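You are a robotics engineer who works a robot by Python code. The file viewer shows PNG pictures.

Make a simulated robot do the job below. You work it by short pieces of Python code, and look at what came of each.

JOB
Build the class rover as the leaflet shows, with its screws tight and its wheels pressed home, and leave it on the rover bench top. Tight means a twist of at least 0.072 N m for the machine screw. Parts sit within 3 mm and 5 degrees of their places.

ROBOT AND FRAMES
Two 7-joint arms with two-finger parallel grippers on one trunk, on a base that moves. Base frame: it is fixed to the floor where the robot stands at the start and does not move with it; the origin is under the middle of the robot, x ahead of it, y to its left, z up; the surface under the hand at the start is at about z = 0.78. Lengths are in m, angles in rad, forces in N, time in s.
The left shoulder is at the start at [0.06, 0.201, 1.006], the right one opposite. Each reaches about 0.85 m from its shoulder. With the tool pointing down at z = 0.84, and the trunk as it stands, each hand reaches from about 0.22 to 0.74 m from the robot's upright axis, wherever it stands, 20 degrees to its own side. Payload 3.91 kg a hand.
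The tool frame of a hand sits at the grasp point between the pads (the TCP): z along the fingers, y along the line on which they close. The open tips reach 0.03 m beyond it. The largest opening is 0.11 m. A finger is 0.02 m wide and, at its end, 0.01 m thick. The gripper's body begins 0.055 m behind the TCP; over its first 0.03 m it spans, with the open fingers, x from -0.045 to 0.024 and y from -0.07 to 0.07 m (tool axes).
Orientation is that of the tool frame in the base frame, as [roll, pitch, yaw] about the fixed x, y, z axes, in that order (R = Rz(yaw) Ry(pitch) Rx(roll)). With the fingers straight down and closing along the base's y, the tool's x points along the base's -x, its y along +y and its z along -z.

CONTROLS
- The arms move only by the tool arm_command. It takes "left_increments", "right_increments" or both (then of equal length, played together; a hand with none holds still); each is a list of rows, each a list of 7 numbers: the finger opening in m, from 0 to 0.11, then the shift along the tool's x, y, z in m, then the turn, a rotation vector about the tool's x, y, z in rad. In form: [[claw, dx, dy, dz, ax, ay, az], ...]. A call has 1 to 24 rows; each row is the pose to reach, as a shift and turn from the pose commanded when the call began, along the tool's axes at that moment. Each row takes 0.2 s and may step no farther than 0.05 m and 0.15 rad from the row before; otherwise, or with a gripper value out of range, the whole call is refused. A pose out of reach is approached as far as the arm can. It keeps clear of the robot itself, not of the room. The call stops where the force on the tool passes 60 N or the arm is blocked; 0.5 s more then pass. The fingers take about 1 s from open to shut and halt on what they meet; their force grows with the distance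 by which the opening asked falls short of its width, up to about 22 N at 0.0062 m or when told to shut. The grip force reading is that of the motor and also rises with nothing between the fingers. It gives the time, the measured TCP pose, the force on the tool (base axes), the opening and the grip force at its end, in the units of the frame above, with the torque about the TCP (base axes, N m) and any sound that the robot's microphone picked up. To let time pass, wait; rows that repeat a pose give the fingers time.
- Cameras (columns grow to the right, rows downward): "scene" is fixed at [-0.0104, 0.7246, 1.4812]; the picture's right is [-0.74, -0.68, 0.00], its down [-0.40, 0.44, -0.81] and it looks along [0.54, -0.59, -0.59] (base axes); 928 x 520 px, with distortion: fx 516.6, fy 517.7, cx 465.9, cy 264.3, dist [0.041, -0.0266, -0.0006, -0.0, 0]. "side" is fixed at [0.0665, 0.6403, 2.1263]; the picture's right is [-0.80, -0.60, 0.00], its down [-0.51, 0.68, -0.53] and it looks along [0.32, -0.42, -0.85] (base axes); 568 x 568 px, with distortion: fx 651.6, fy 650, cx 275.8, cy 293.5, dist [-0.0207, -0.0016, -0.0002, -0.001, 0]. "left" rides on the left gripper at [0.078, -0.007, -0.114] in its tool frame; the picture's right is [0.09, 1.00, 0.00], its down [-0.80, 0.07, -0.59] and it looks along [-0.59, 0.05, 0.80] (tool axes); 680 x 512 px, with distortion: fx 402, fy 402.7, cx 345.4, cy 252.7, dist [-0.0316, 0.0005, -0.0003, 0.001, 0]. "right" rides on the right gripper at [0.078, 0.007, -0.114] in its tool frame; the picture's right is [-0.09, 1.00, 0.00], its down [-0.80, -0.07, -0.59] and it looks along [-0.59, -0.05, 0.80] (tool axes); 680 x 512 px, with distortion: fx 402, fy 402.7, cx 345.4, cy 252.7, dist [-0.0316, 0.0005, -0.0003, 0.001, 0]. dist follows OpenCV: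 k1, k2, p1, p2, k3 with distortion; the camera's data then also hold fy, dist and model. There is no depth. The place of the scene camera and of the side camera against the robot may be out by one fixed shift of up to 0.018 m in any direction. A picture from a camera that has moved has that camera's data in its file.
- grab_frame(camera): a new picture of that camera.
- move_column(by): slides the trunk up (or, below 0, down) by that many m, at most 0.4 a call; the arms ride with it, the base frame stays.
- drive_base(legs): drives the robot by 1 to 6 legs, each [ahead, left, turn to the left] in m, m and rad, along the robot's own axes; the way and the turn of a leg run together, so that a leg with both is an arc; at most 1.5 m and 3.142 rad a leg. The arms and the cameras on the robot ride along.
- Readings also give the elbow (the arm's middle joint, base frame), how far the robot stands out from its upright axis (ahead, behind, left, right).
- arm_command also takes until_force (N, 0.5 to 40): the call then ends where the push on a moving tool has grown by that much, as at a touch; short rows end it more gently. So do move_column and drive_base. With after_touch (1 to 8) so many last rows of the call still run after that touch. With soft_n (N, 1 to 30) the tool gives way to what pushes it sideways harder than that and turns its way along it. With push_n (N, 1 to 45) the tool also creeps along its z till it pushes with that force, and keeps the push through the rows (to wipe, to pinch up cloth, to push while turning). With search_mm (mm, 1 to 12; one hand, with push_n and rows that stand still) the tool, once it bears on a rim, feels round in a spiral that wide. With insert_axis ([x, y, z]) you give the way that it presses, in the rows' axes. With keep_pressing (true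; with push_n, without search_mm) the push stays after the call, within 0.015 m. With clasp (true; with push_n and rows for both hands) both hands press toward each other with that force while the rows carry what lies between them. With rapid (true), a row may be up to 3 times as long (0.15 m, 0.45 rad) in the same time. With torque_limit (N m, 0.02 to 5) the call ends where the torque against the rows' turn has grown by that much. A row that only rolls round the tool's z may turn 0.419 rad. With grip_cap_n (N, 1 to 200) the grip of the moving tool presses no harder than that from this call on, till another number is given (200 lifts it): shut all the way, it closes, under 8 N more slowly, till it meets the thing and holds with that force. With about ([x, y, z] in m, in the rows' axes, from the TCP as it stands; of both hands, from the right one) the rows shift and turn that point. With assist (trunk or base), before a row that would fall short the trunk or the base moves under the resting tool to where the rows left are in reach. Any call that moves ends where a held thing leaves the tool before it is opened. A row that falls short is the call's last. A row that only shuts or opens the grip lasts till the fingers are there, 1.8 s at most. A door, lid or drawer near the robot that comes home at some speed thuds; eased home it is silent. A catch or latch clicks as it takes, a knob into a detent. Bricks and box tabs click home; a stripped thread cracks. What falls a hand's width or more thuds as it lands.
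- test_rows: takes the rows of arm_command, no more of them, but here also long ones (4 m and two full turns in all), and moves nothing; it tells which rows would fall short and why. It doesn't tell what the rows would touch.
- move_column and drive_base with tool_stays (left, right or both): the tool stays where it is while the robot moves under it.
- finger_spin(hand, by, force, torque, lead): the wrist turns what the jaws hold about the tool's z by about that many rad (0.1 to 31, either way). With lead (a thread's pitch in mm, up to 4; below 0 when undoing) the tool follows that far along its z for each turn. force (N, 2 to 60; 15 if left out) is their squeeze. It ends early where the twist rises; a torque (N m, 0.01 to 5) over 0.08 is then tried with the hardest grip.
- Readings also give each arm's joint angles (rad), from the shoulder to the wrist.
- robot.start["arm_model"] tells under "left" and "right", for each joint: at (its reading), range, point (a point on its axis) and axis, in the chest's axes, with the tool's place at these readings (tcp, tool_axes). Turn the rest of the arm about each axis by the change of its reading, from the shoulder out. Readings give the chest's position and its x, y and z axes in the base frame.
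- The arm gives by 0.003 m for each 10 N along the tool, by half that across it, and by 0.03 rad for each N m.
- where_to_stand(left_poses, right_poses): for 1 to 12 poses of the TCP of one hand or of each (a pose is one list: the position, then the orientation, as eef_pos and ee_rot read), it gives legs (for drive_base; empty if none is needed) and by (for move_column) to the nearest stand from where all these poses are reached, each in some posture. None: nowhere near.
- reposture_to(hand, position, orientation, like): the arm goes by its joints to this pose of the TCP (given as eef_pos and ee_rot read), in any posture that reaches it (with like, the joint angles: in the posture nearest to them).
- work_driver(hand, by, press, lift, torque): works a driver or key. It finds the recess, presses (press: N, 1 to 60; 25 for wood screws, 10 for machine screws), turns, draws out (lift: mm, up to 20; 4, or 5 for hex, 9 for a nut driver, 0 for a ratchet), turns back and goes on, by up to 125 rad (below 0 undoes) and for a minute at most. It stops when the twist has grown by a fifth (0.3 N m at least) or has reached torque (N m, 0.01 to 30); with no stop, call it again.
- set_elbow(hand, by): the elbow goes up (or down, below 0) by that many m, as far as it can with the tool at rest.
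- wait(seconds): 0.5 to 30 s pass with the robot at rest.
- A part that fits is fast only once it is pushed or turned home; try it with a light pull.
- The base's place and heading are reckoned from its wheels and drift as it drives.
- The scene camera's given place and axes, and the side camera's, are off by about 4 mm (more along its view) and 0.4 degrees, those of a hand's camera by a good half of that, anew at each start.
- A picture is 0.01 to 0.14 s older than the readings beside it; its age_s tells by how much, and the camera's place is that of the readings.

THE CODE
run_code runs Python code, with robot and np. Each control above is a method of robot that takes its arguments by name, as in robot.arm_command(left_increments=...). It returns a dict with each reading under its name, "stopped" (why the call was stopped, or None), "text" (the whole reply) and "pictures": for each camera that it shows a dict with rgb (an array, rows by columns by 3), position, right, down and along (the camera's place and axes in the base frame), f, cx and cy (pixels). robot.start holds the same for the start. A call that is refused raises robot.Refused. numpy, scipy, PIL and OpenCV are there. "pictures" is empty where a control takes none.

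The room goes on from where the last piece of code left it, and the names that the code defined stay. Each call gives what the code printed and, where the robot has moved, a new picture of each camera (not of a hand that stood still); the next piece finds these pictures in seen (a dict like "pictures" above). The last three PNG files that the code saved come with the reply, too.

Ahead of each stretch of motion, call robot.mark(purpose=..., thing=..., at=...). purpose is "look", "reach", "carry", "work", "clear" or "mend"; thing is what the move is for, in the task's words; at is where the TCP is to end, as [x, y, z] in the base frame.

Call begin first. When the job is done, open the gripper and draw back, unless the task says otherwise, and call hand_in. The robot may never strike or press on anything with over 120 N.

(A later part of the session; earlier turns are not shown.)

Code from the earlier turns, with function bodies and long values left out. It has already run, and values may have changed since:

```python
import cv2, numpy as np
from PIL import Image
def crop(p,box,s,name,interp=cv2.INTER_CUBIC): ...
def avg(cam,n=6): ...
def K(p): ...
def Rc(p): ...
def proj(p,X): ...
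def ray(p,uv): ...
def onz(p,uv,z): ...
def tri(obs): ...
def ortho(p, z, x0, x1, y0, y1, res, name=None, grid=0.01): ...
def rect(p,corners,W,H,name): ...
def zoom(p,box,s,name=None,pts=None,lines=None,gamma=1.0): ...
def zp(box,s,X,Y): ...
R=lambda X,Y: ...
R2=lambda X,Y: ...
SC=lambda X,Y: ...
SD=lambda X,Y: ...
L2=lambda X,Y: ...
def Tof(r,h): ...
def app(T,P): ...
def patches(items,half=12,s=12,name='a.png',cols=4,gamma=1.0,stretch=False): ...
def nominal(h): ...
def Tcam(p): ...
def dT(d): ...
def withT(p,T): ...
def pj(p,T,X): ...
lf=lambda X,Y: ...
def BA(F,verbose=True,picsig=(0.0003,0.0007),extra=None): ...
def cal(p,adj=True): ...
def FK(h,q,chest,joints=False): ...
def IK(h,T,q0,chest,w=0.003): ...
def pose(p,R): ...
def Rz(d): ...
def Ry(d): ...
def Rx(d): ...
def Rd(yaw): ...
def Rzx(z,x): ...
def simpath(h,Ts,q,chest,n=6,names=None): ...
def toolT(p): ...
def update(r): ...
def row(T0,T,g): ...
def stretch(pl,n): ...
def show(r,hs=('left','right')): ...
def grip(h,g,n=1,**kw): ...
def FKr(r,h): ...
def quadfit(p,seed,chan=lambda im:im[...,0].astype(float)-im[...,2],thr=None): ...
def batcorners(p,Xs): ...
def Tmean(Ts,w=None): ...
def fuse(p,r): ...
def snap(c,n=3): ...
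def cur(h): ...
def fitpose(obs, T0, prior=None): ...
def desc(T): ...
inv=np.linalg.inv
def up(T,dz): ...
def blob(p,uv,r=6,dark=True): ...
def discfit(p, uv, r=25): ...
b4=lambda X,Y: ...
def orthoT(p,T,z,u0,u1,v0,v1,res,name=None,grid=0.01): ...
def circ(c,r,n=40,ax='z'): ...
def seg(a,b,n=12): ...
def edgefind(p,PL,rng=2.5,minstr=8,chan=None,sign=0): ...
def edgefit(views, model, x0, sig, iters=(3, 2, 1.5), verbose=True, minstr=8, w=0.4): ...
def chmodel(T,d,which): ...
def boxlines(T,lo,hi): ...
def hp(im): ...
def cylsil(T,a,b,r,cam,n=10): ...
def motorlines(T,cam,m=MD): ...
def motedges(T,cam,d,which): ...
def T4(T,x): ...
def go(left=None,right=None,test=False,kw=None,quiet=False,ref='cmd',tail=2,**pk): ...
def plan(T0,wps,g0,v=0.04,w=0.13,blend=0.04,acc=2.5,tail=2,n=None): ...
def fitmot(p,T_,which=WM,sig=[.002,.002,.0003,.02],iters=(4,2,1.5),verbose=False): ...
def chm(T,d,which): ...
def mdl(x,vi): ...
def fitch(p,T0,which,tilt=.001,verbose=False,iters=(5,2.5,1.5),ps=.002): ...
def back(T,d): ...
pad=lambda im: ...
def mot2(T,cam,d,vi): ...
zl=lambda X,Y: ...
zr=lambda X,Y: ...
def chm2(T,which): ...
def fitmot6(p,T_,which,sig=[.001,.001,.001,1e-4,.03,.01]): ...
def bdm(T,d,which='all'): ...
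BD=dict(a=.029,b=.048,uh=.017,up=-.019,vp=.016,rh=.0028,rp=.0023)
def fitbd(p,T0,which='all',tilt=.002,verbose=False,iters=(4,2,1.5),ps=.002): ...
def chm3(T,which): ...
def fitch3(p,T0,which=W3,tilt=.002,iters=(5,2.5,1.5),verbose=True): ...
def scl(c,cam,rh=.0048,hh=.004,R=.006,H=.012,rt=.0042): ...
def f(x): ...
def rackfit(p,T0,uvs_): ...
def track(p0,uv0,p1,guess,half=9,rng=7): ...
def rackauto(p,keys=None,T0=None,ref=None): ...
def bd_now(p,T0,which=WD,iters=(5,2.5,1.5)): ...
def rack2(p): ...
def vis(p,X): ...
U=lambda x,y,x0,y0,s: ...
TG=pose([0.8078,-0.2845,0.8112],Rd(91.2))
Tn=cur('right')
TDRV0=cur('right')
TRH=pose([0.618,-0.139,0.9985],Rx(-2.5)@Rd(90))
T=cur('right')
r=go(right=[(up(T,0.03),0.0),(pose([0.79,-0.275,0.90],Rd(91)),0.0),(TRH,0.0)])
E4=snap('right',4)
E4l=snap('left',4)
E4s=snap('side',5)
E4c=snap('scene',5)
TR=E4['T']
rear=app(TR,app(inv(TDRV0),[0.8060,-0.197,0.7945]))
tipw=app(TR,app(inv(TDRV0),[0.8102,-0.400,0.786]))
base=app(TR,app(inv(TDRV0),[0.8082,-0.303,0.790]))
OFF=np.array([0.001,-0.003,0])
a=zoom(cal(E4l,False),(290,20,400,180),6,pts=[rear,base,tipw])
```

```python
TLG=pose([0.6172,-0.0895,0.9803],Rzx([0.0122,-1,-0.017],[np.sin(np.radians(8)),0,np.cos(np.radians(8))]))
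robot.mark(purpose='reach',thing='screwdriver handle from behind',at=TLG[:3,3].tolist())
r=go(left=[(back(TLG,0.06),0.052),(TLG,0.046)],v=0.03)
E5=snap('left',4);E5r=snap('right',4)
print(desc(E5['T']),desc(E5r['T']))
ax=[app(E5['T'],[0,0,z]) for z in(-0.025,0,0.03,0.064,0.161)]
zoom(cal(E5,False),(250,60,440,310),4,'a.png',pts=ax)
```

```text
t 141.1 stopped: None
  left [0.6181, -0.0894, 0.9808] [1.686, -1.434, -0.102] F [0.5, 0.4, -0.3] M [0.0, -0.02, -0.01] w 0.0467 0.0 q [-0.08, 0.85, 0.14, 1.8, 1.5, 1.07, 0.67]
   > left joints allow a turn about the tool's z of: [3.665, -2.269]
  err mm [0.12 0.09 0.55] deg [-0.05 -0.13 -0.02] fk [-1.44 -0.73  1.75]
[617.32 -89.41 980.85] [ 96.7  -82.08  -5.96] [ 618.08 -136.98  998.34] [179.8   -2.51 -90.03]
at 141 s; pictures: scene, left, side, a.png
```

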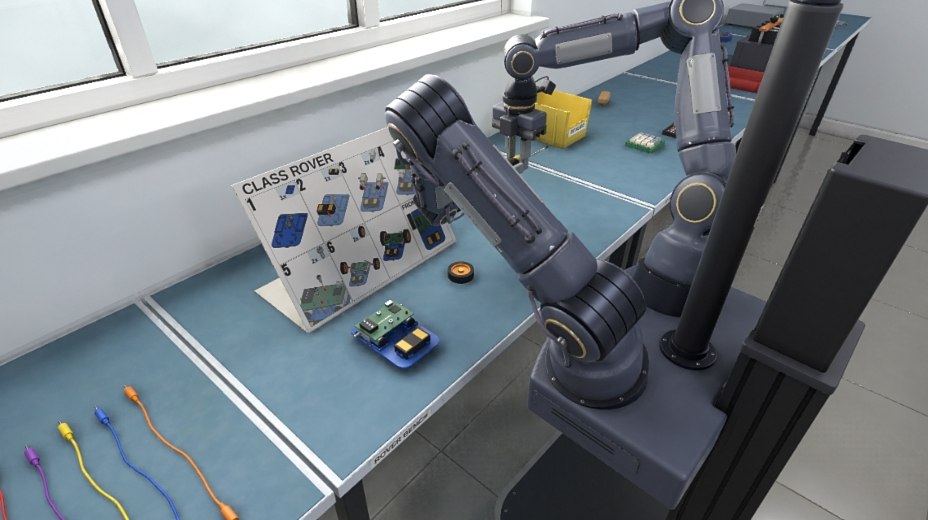

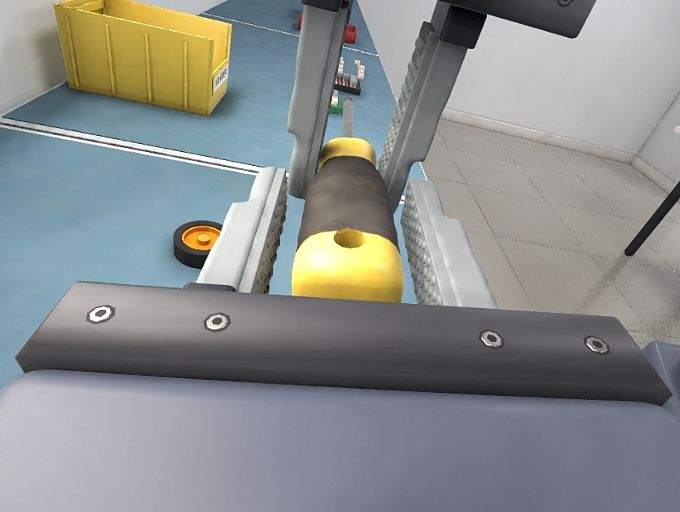

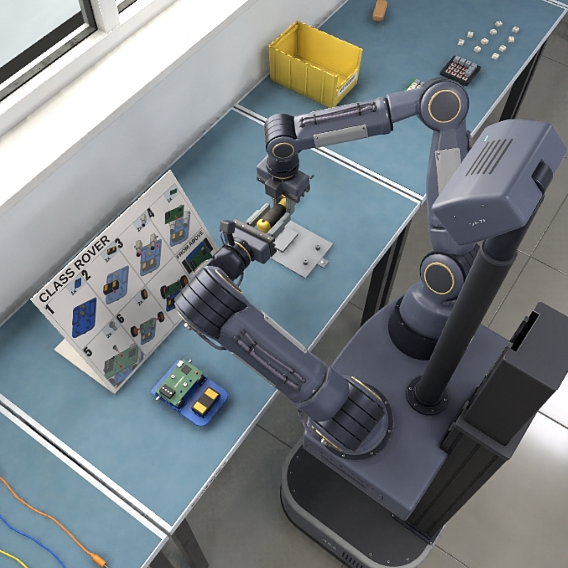

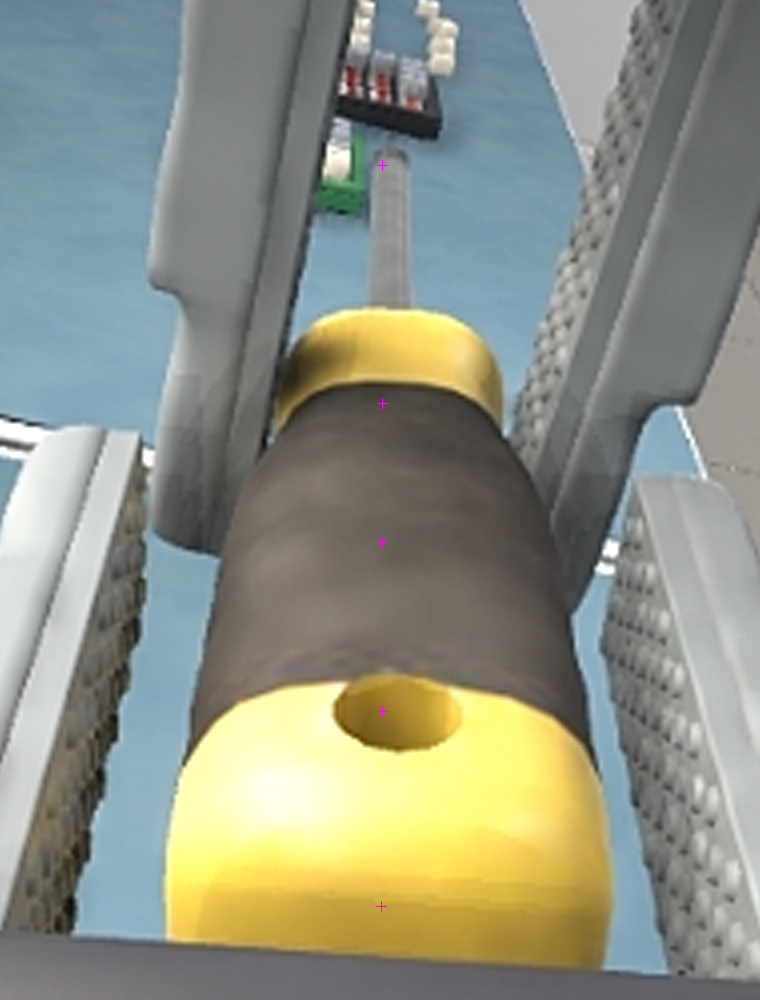

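```python
robot.mark(purpose='reach',thing='screwdriver handle from behind',at=TLG[:3,3].tolist())
r=grip('left',0.0,grip_cap_n=200)
TL_h=cur('left');TR_h=cur('right');print(desc(TL_h),desc(TR_h))
if 0.026<r['left_grip_width']<0.036:
    robot.mark(purpose='clear',thing='screwdriver',at=TR_h[:3,3].tolist())
    r=grip('right',0.046)
    show(r,['left'])
E6=snap('left',4);E6r=snap('right',4);E6s=snap('side',4);E6c=snap('scene',4)
ax=[app(E6['T'],[0,0,z]) for z in(-0.025,0,0.03,0.064,0.161)]
zoom(cal(E6,False),(250,60,440,310),4,'a.png',pts=ax)
```

```text
t 141.7 stopped: None
  left [0.6177, -0.0896, 0.9808] [1.684, -1.432, -0.102] F [-0.7, 0.1, 1.1] M [-0.03, -0.04, -0.02] w 0.0319 22.2 q [-0.08, 0.85, 0.14, 1.8, 1.5, 1.07, 0.67]
   > left joints allow a turn about the tool's z of: [3.665, -2.269]
[616.95 -89.62 980.87] [ 96.59 -82.    -5.92] [ 618.12 -136.92  998.07] [179.73  -2.53 -90.05]
t 142.5 stopped: None
  right [0.6172, -0.1366, 0.9979] [-3.142, -0.051, -1.571] F [0.2, -0.1, 0.2] M [-0.02, -0.01, -0.03] w 0.0457 0.0 q [0.16, 0.52, 0.7, 1.62, -0.69, 1.39, -0.84]
   > right joints allow a turn about the tool's z of: [4.189, -2.443]
t 142.5 stopped: None
  left [0.618, -0.0903, 0.9812] [1.703, -1.431, -0.119] F [0.4, 0.7, -0.5] M [0.03, 0.0, -0.02] w 0.0319 22.4 q [-0.08, 0.85, 0.14, 1.8, 1.5, 1.07, 0.67]
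   > right joints allow a turn about the tool's z of: [4.189, -2.443]
at 143 s; pictures: scene, right, left, side, a.png
```

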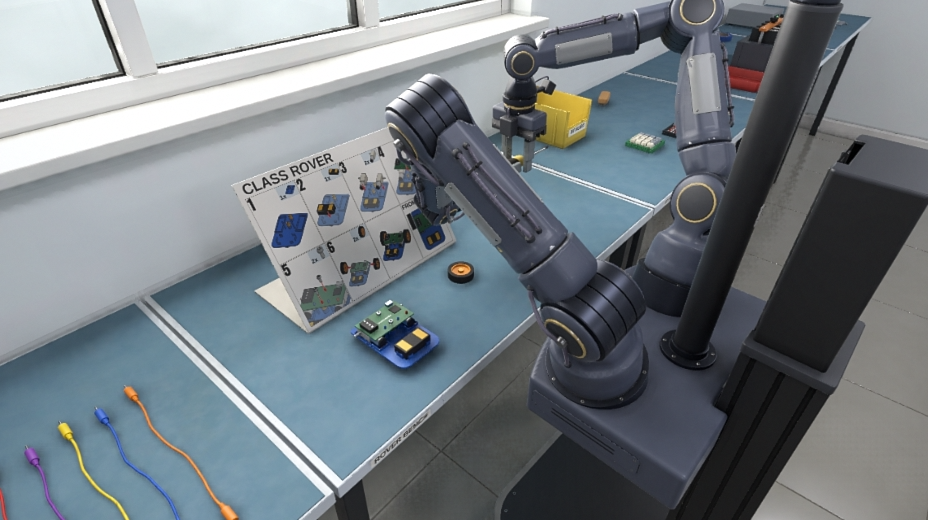

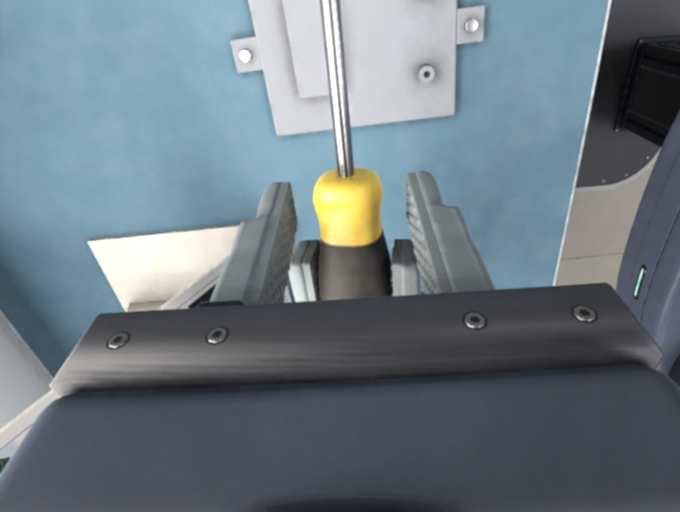

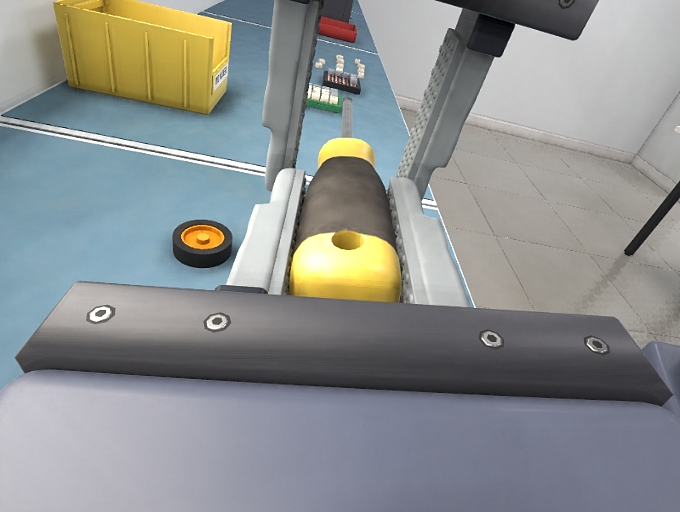

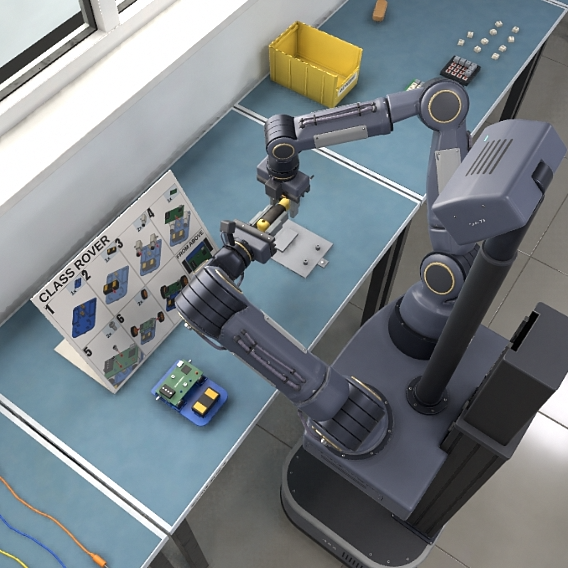

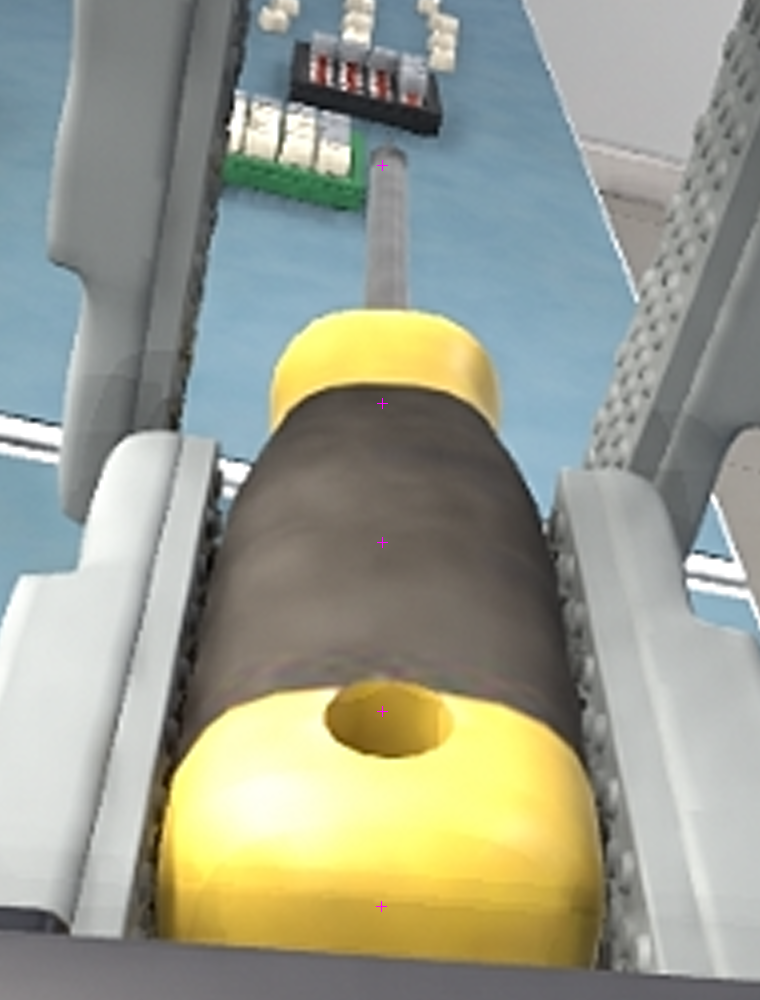

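```python
DTIP=np.array([0.0018,0.0009,0.161])
TS_rear=pose([0.5968,0.2921,0.8255+0.161+0.012],Rd(92))
robot.mark(purpose='carry',thing='screwdriver to the rear machine screw',at=TS_rear[:3,3].tolist())
r=go(left=[(back(cur('left'),0.075),0.0)])
E7=snap('left',5);E7r=snap('right',5)
tp=app(E7['T'],DTIP)
a=cal(E7,False);b=cal(E7r,False)
ua=proj(a,tp)[0].round().astype(int);ub=proj(b,tp)[0].round().astype(int);print(ua,ub)
za=zoom(a,(ua[0]-25,ua[1]-25,ua[0]+25,ua[1]+35),10,pts=[tp]);zb=zoom(b,(ub[0]-30,ub[1]-40,ub[0]+30,ub[1]+60),6,pts=[tp])
Image.fromarray(np.hstack([za,zb])).save('a.png')
```

```text
t 144.1 stopped: None
  left [0.6162, -0.0143, 0.9821] [1.697, -1.431, -0.113] F [-0.6, -0.5, 0.1] M [0.02, 0.0, -0.02] w 0.0319 22.5 q [0.05, 0.76, 0.08, 1.84, 1.36, 1.2, 0.72]
   > left joints allow a turn about the tool's z of: [5.411, -2.269]
  err mm [-0.22  1.1  -1.03] deg [ 0.   -0.01  0.01] fk [-2.4   1.08 -0.36]
[347  99] [342 114]
at 144 s; pictures: scene, left, side, a.png
```

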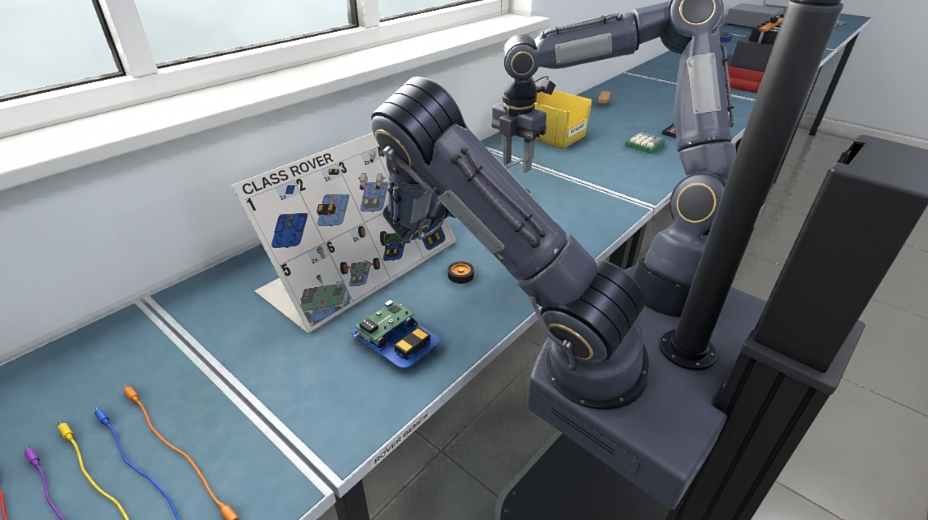

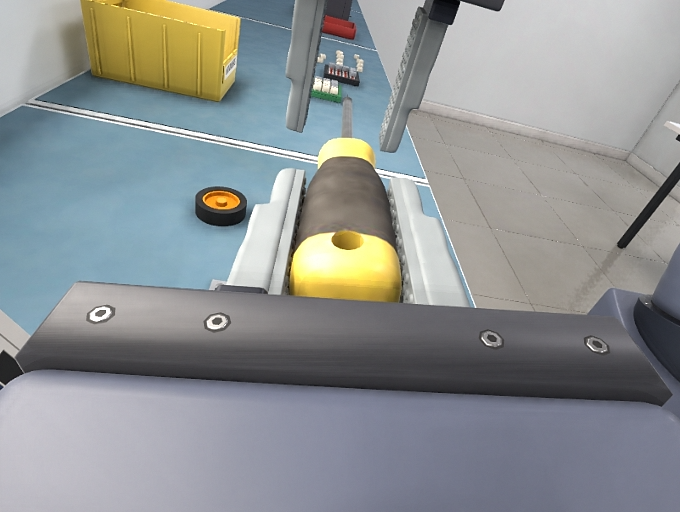

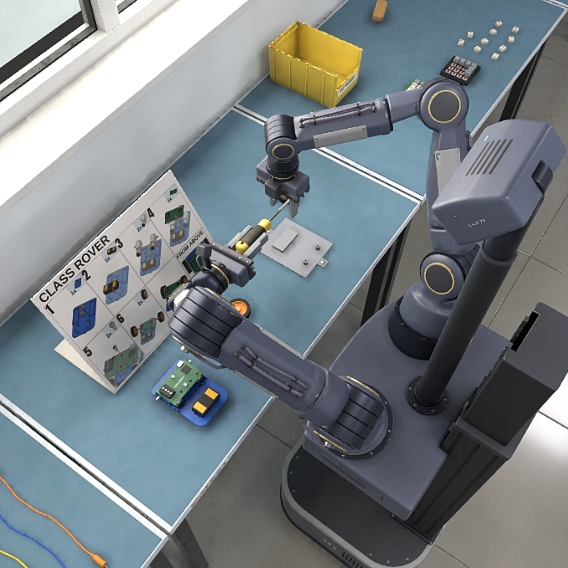

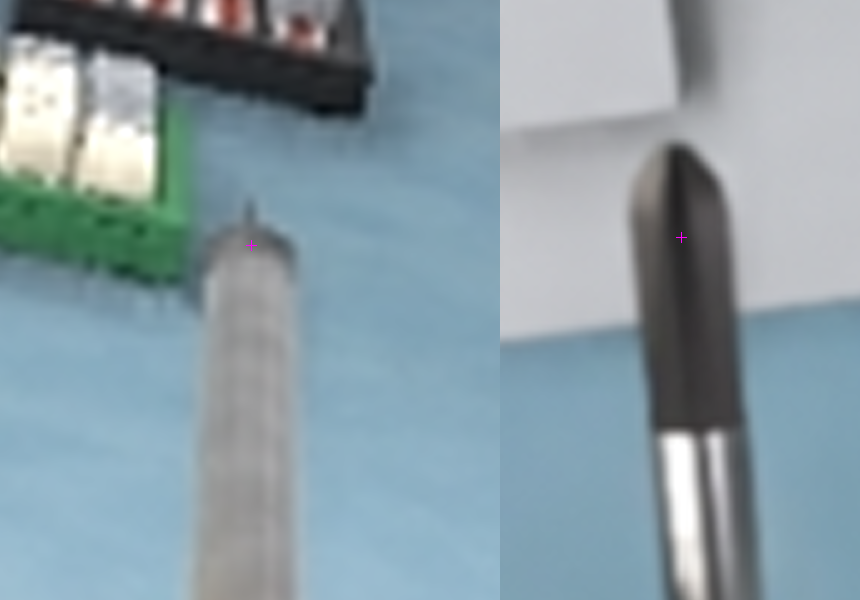

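```python
Ti=inv(E7['T'])
X,res=tri([(a,[347,99]),(b,[345,145.7])]);Xt=app(Ti,X);print('top of black band',Xt*1000,res)
# the tip: on the right camera's ray, at tool x = that of the band's axis
d=ray(b,[341.3,97.9])[0];o=app(Ti,b['position']);dd=Ti[:3,:3]@d
for x in(Xt[0]-0.003,0,0.0015):
    t=(x-o[0])/dd[0];q=o+t*dd;print(np.round(q*1000,2),(proj(a,app(E7['T'],q))[0]-[322,74])*10)
```

```text
top of black band [  4.2649   0.8778 150.6933] [0.32, 0.32]
[  1.26   1.   165.95] [251.6804 232.66  ]
[  0.     0.77 165.7 ] [246.6133 252.5638]
[  1.5    1.04 166.  ] [252.6244 228.9527]
at 144 s; pictures: none, as the robot has not moved
```

```python
DTIP=np.array([0.0013,0.0009,0.166])
TBD=pose([0.5798,0.2914,0.8185],Rz(1.65))
def tip_pose(pt,R): return pose(np.array(pt)-R@DTIP,R)
Rdr=Rd(92)
Tt=tip_pose(app(TBD,[0.017,0,0.0068+0.009]),Rdr)
robot.mark(purpose='carry',thing='screwdriver to the rear machine screw',at=Tt[:3,3].tolist())
T=cur('left')
w1=pose([0.612,0.04,0.988],Rx(12)@T[:3,:3])
r=go(left=[(w1,0.0),(up(Tt,0.03),0.0),(Tt,0.0)])
E8=snap('left',5)
a=cal(E8,False);tp=app(E8['T'],DTIP);ua=proj(a,tp)[0].round().astype(int)
L=[app(TBD,circ([u,0,0.0068],0.0035,24)) for u in(-.017,.017)]+[m[0] for m in bdm(TBD,BD)]
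zoom(a,(ua[0]-60,ua[1]-80,ua[0]+100,ua[1]+80),6,'a.png',pts=[tp],lines=L)
```

```text
t 148.0 stopped: None
  left [0.5963, 0.2931, 0.9993] [-3.135, -0.006, -1.534] F [0.7, -0.2, -0.8] M [0.0, -0.01, 0.0] w 0.0318 22.0 q [-0.28, 0.27, -0.41, 1.68, -0.26, 1.18, 1.59]
   > left joints allow a turn about the tool's z of: [4.712, -2.618]
  err mm [-1.35 -0.18 -1.7 ] deg [-0.34 -0.28  0.15] fk [-2.19 -0.01  0.44]
at 148 s; pictures: scene, left, side, a.png
```

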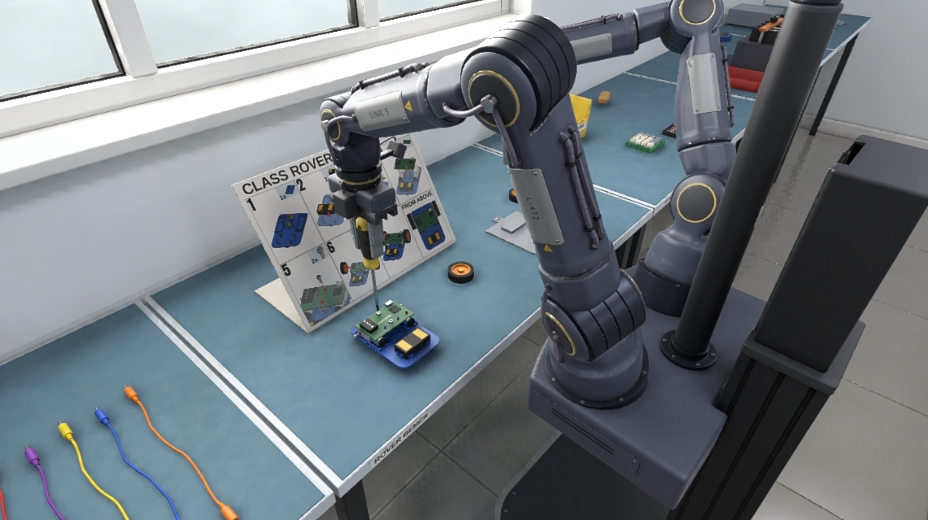

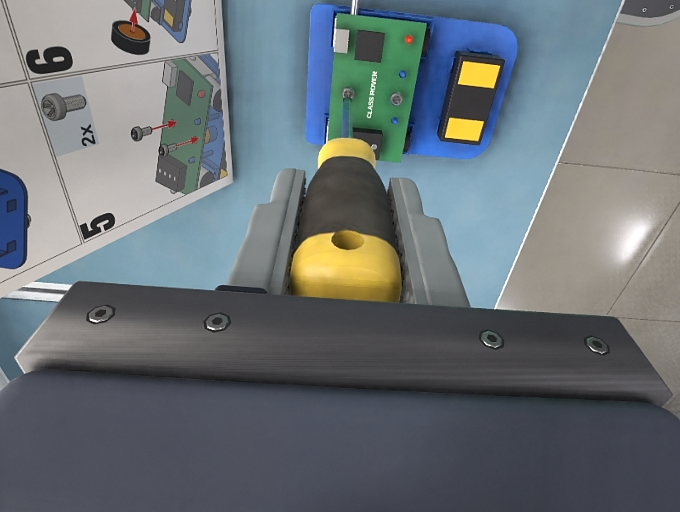

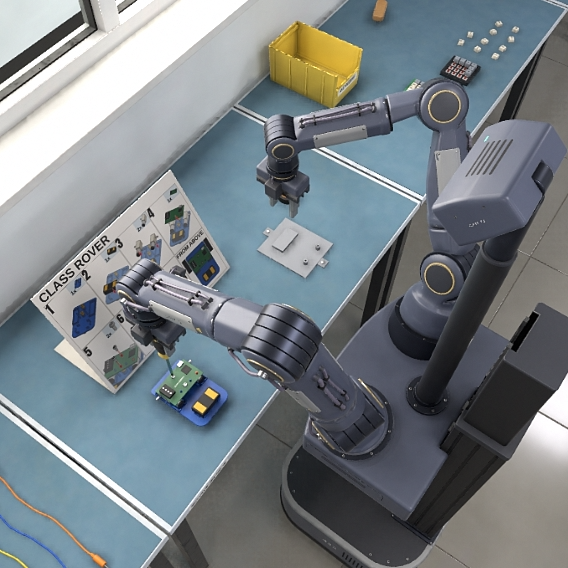

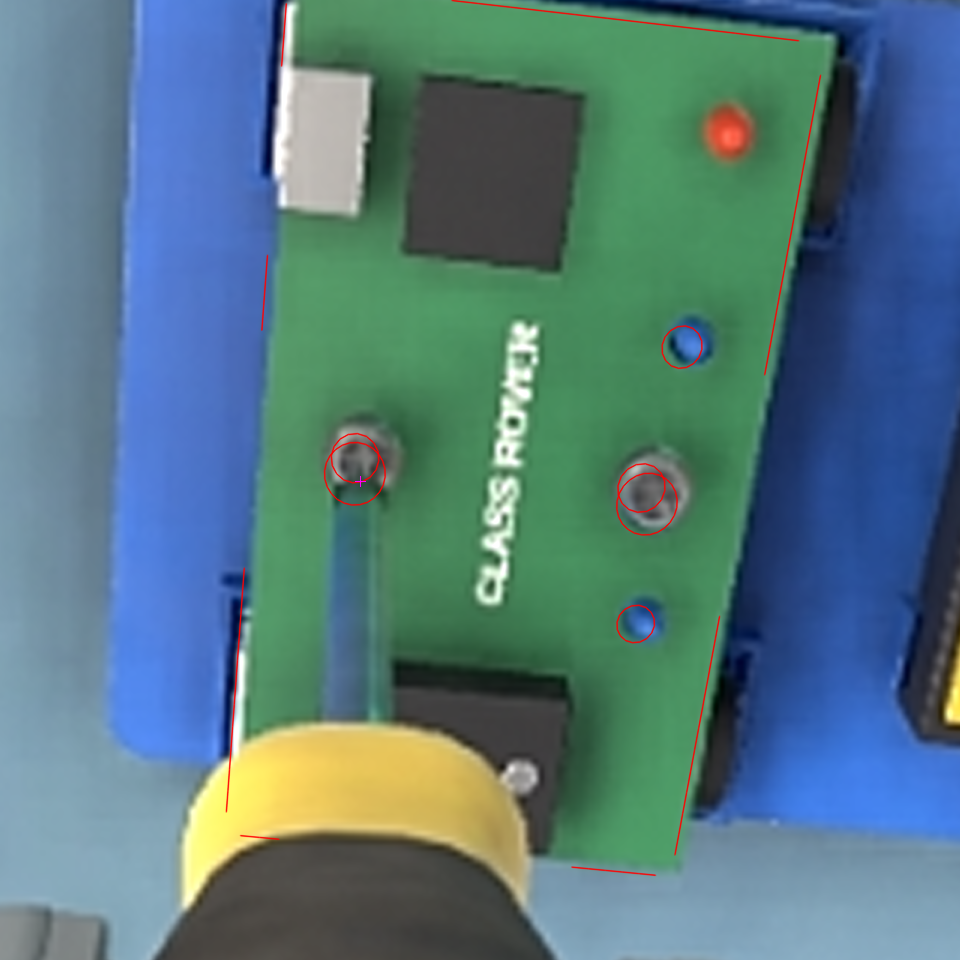

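```python
WD3=['near','f1','f2','r1b','far2','pR','pL']
def tipoff(p,u):
    Tb=fitbd(p,TBD,WD3,tilt=.001,iters=(4,2,1.5),ps=.002)
    o=app(inv(Tb),app(p['T'],DTIP))-[u,0,0.0068]
    print('board',desc(Tb),'tip off',np.round(o*1000,2))
    return Tb,o
Tb,o=tipoff(E8,0.017)
```

```text
board [579.06 290.31 819.93] [ 0.   -0.    1.64] tip off [ 0.21 -0.08  5.87]
at 148 s; pictures: none, as the robot has not moved
```

```python
T=cur('left')
robot.mark(purpose='work',thing='rear machine screw, tightened with the screwdriver',at=up(T,-0.012)[:3,3].tolist())
r=update(robot.work_driver(hand='left',by=45,press=10,lift=4,torque=0.11))
show(r,['left'])
E9=snap('left',5);print(desc(E9['T']),app(E9['T'],DTIP))
```

```text
t 203.1 stopped: None
  left [0.5966, 0.2912, 0.9957] [-3.139, 0.013, 0.582] F [-0.5, 0.4, -0.1] M [0.0, 0.02, 0.01] w 0.0316 22.0 q [0.23, 0.27, 0.22, 1.67, -0.43, 1.24, -2.42]
   > turned: 8.954
[596.52 291.03 996.02] [-179.86    0.72   33.35] [0.5961 0.2902 0.83  ]
at 203 s; pictures: scene, left, side
```

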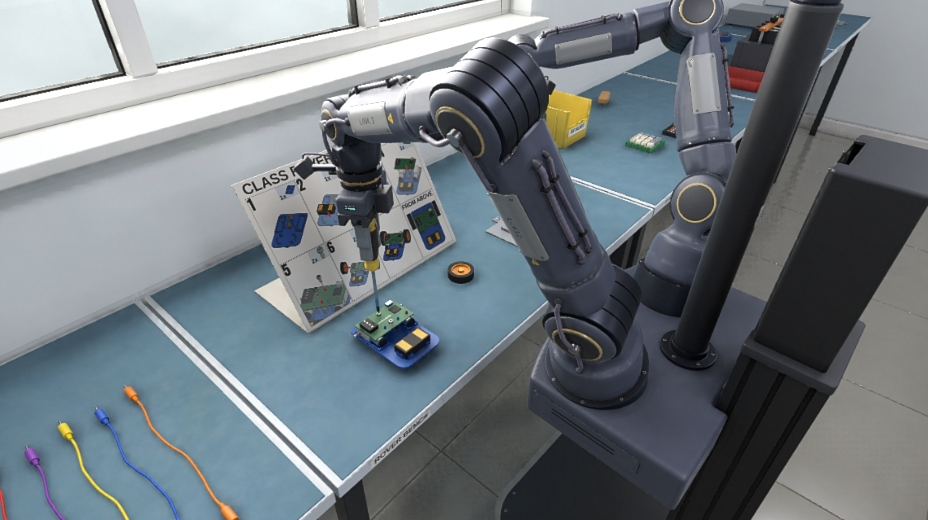

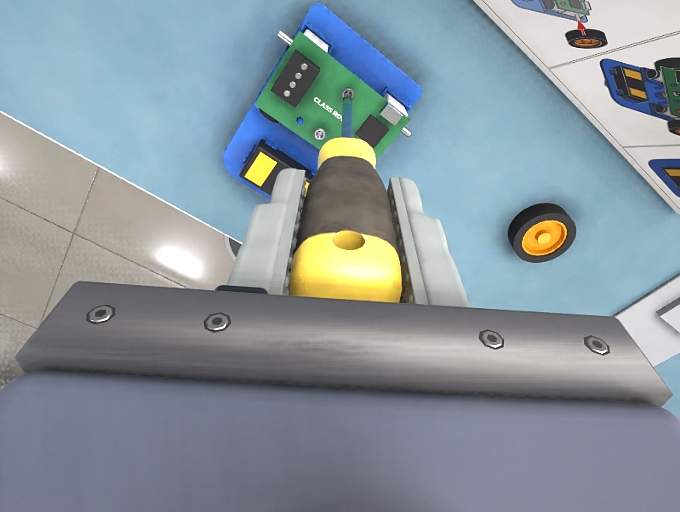

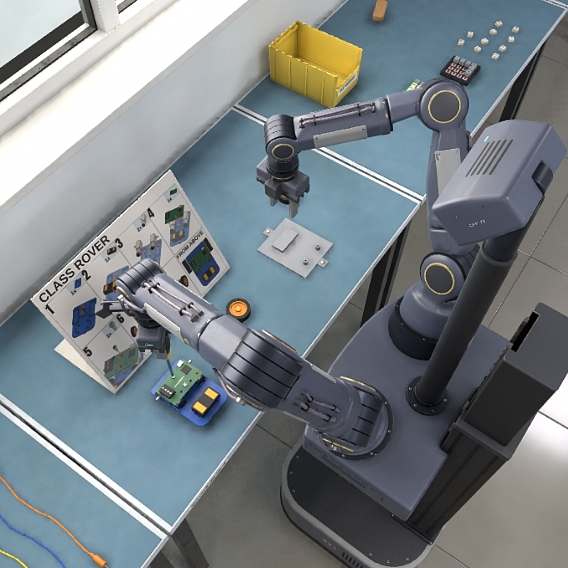

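```python
print(r['text'])
WD4=['near','f2','r1b','r2','far','far2','pL']
Tb=fitbd(E9,TBD,WD4,tilt=.001,iters=(4,2,1.5),ps=.002);print(desc(Tb),np.round((app(inv(Tb),app(E9['T'],DTIP))-[.017,0,0])*1000,2))
a=cal(E9,False);tp=app(E9['T'],DTIP);ua=proj(a,tp)[0].round().astype(int)
L=[m[0] for m in bdm(Tb,BD,WD4)]
zoom(a,(ua[0]-95,ua[1]-70,ua[0]+70,ua[1]+70),6,'a.png',pts=[tp],lines=L)
```

```text
t: 203.1
left_eef_pos: [0.5966, 0.2912, 0.9957]
left_ee_rot: [-3.139, 0.013, 0.582]
left_contact_force: [-0.5, 0.4, -0.1]
left_moment: [0.0, 0.02, 0.01]
left_grip_width: 0.0316
left_finger_force: 22.0
left_joint angles: [0.23, 0.269, 0.225, 1.674, -0.429, 1.243, -2.423]
left_elbow: [0.3048, 0.3344, 1.3036]
right_eef_pos: [0.6175, -0.1356, 0.9987]
right_ee_rot: [-3.142, -0.052, -1.571]
right_contact_force: [-0.1, 0.1, -0.5]
right_moment: [0.0, 0.03, -0.01]
right_grip_width: 0.0457
right_finger_force: 0.1
right_joint angles: [0.161, 0.525, 0.698, 1.613, -0.693, 1.389, -0.845]
right_elbow: [0.3854, -0.3264, 1.2691]
trunk travel left (down, up): [-0.45, 0.14]
robot x, y, heading: [0.1604, 0.0008, 0.0]
stands out: [0.527, 0.287, 0.399, 0.406]
chest position: [0.1601, 0.0002, 1.0063]
chest axes: [[1.0, -0.0002, -0.0019], [0.0002, 1.0, -0.0003], [0.0019, 0.0003, 1.0]]
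turned: 8.954
[579.79 289.94 819.97] [0.03 0.04 1.96] [-0.66 -0.32 10.05]
at 203 s; pictures: a.png
```

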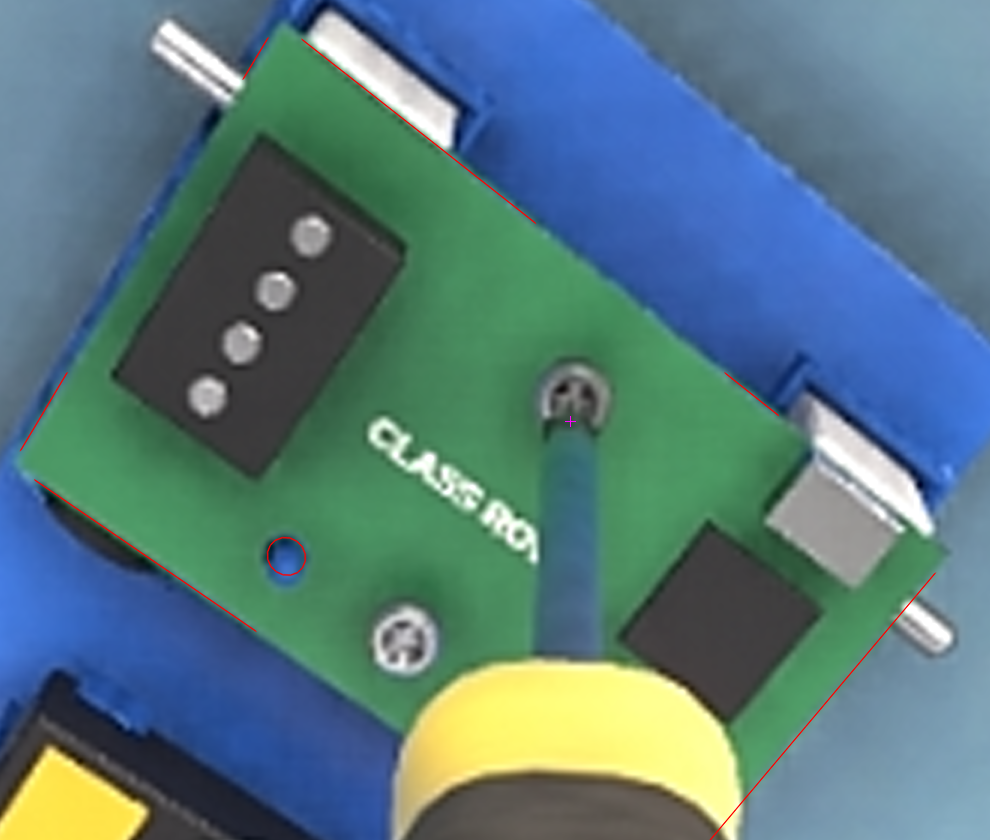

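```python
r=update(robot.work_driver(hand='left',by=45,press=10,lift=4,torque=0.11))
show(r,['left'])
E10=snap('left',5);print(desc(E10['T']),app(E10['T'],DTIP))
a=cal(E10,False);tp=app(E10['T'],DTIP);ua=proj(a,tp)[0].round().astype(int)
zoom(a,(ua[0]-80,ua[1]-70,ua[0]+80,ua[1]+70),6,'a.png',pts=[tp])
```

```text
t 237.6 stopped: the twist has grown
  left [0.5963, 0.2932, 0.988] [3.138, 0.015, 1.31] F [-0.5, 0.0, -1.1] M [0.02, -0.02, 0.04] w 0.0315 21.9 q [0.2, 0.27, 0.17, 1.69, -0.41, 1.2, -1.72]
   > turned: 13.544
   > stopped: the twist has grown
[596.71 292.82 988.24] [179.88   0.93  75.06] [0.5976 0.2911 0.8222]
at 238 s; pictures: scene, left, side, a.png
```

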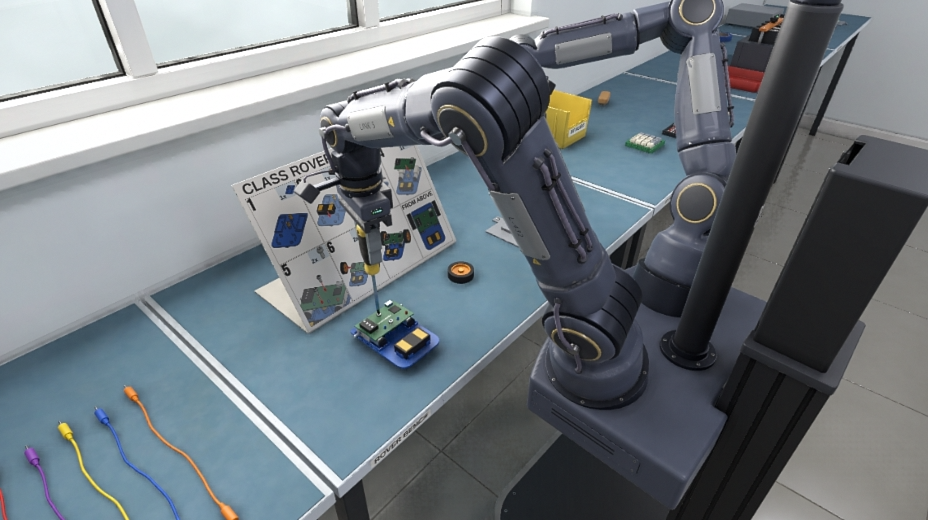

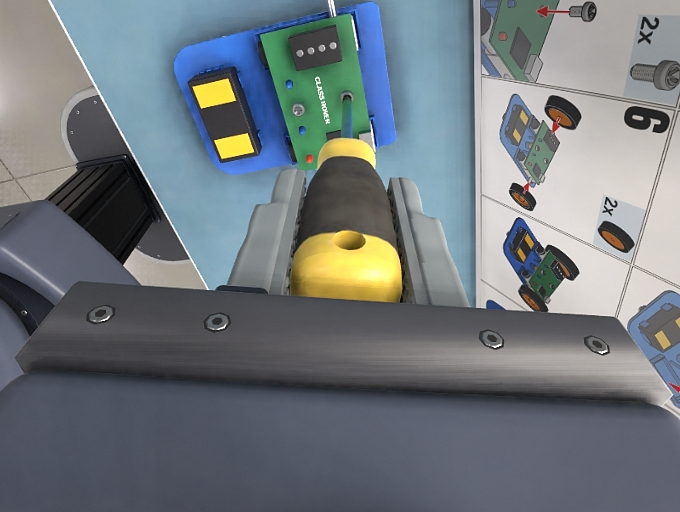

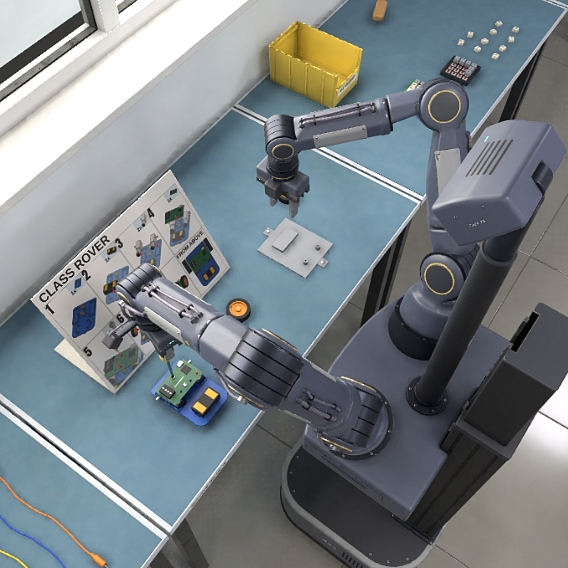

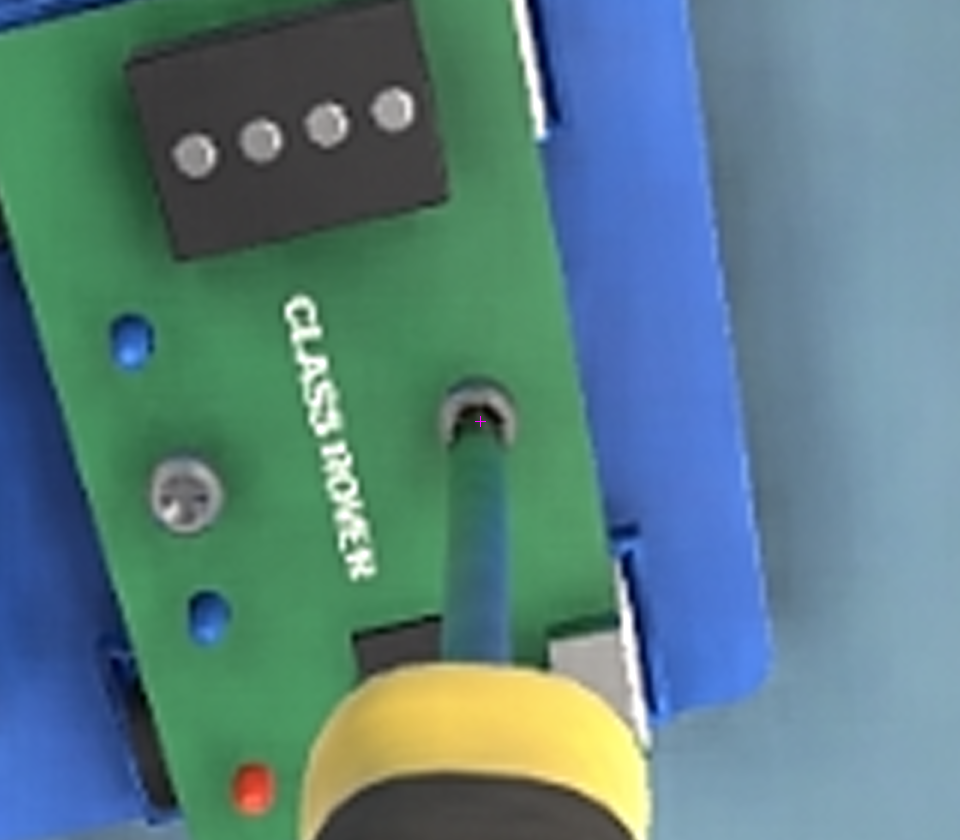

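```python
T=cur('left')
robot.mark(purpose='work',thing='rear machine screw: check its twist',at=T[:3,3].tolist())
rows=[[0,0,0,0,0,0,0]]*3+[[0,0,0,0,0,0,0.025*i] for i in range(1,17)]
r=update(robot.arm_command(left_increments=rows,push_n=10,torque_limit=0.09,about=DTIP.tolist()))
show(r,['left'])
T2=cur('left');print(desc(T),desc(T2),app(T2,DTIP))
```

```text
t 241.3 stopped: stopped in row 11 (left hand): the torque grew by the amount asked; the commanded pose is now the measured one
  left [0.5965, 0.2905, 0.9879] [3.139, 0.008, 1.166] F [0.0, -0.8, -1.0] M [0.0, 0.0, 0.01] w 0.0315 22.1 q [0.21, 0.27, 0.19, 1.7, -0.42, 1.2, -1.84]
   > left joints allow a turn about the tool's z of: [1.222, -5.061]
   > stopped in row 11 (left hand): the torque grew by the amount asked; the commanded pose is now the measured one
[596.71 292.82 988.24] [179.88   0.93  75.06] [596.55 290.23 987.7 ] [179.83   0.44  66.82] [0.5978 0.2897 0.8217]
at 241 s; pictures: scene, left, side
```

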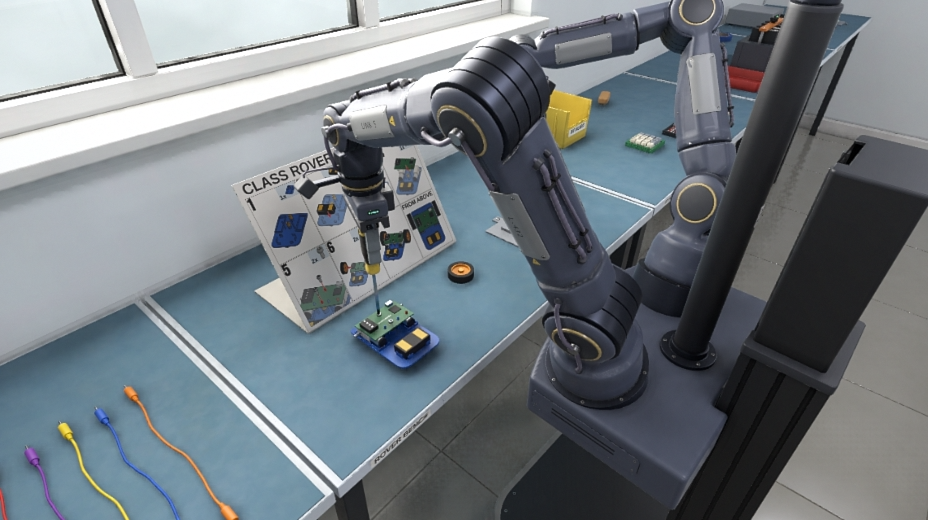

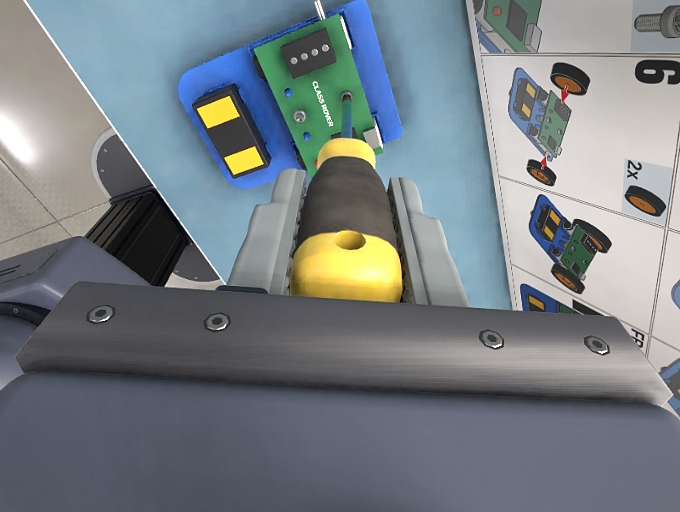

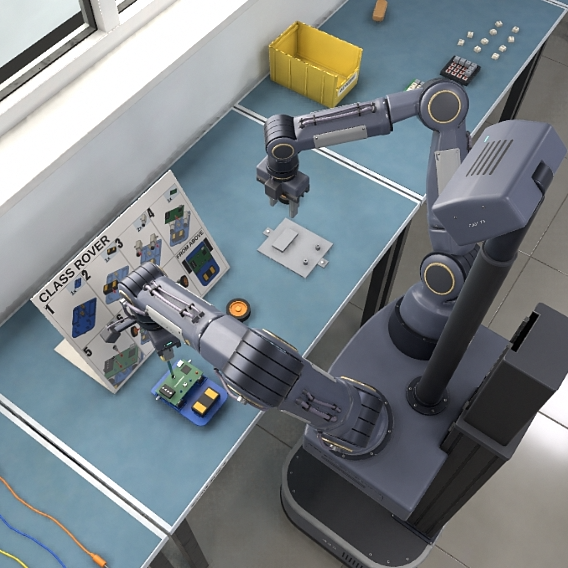

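```python
E11=snap('left',5)
WD5=['f1','f2','r1b','r2','far','far2','pL','pR']
Tb=fitbd(E11,TBD,WD5,tilt=.001,iters=(4,2,1.5),ps=.002);print(desc(Tb),np.round((app(inv(Tb),app(E11['T'],DTIP))-[.017,0,0])*1000,2))
T=E11['T'];Rn=Rd(-113.2)
Tt=tip_pose(app(Tb,[-0.017,0,0.0072+0.007]),Rn)
robot.mark(purpose='carry',thing='screwdriver to the front machine screw',at=Tt[:3,3].tolist())
r=go(left=[(up(T,0.014),0.0),(up(Tt,0.003),0.0),(Tt,0.0)],v=0.015,blend=0.006)
E12=snap('left',5)
WD6=['f1','f2','r1b','r2','far','far2','pL']
Tb=fitbd(E12,TBD,WD6,tilt=.001,iters=(4,2,1.5),ps=.002);print(desc(Tb),np.round((app(inv(Tb),app(E12['T'],DTIP))-[-.017,0,0.0072])*1000,2))
a=cal(E12,False);tp=app(E12['T'],DTIP);ua=proj(a,tp)[0].round().astype(int)
L=[m[0] for m in bdm(Tb,BD,WD6)]+[app(Tb,circ([.017,0,0.0037],0.0035,24))]
zoom(a,(ua[0]-60,ua[1]-85,ua[0]+100,ua[1]+60),6,'a.png',pts=[tp],lines=L)
```

```text
[580.26 289.68 819.36] [-0.    0.    1.74] [ 0.56 -0.5   2.34]
t 243.2 stopped: None
  left [0.5641, 0.289, 0.9992] [-3.139, 0.005, 1.167] F [-0.2, -0.6, -1.9] M [0.01, -0.04, 0.02] w 0.0315 22.2 q [0.22, 0.16, 0.2, 1.79, -0.41, 1.21, -1.85]
   > left joints allow a turn about the tool's z of: [1.222, -4.887]
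  err mm [1.5  1.18 0.25] deg [-0.17  0.28  0.06] fk [-0.71  1.28  1.21]
[579.97 289.88 819.53] [-0.    0.    1.69] [0.99 0.46 7.06]
at 243 s; pictures: scene, left, side, a.png
```

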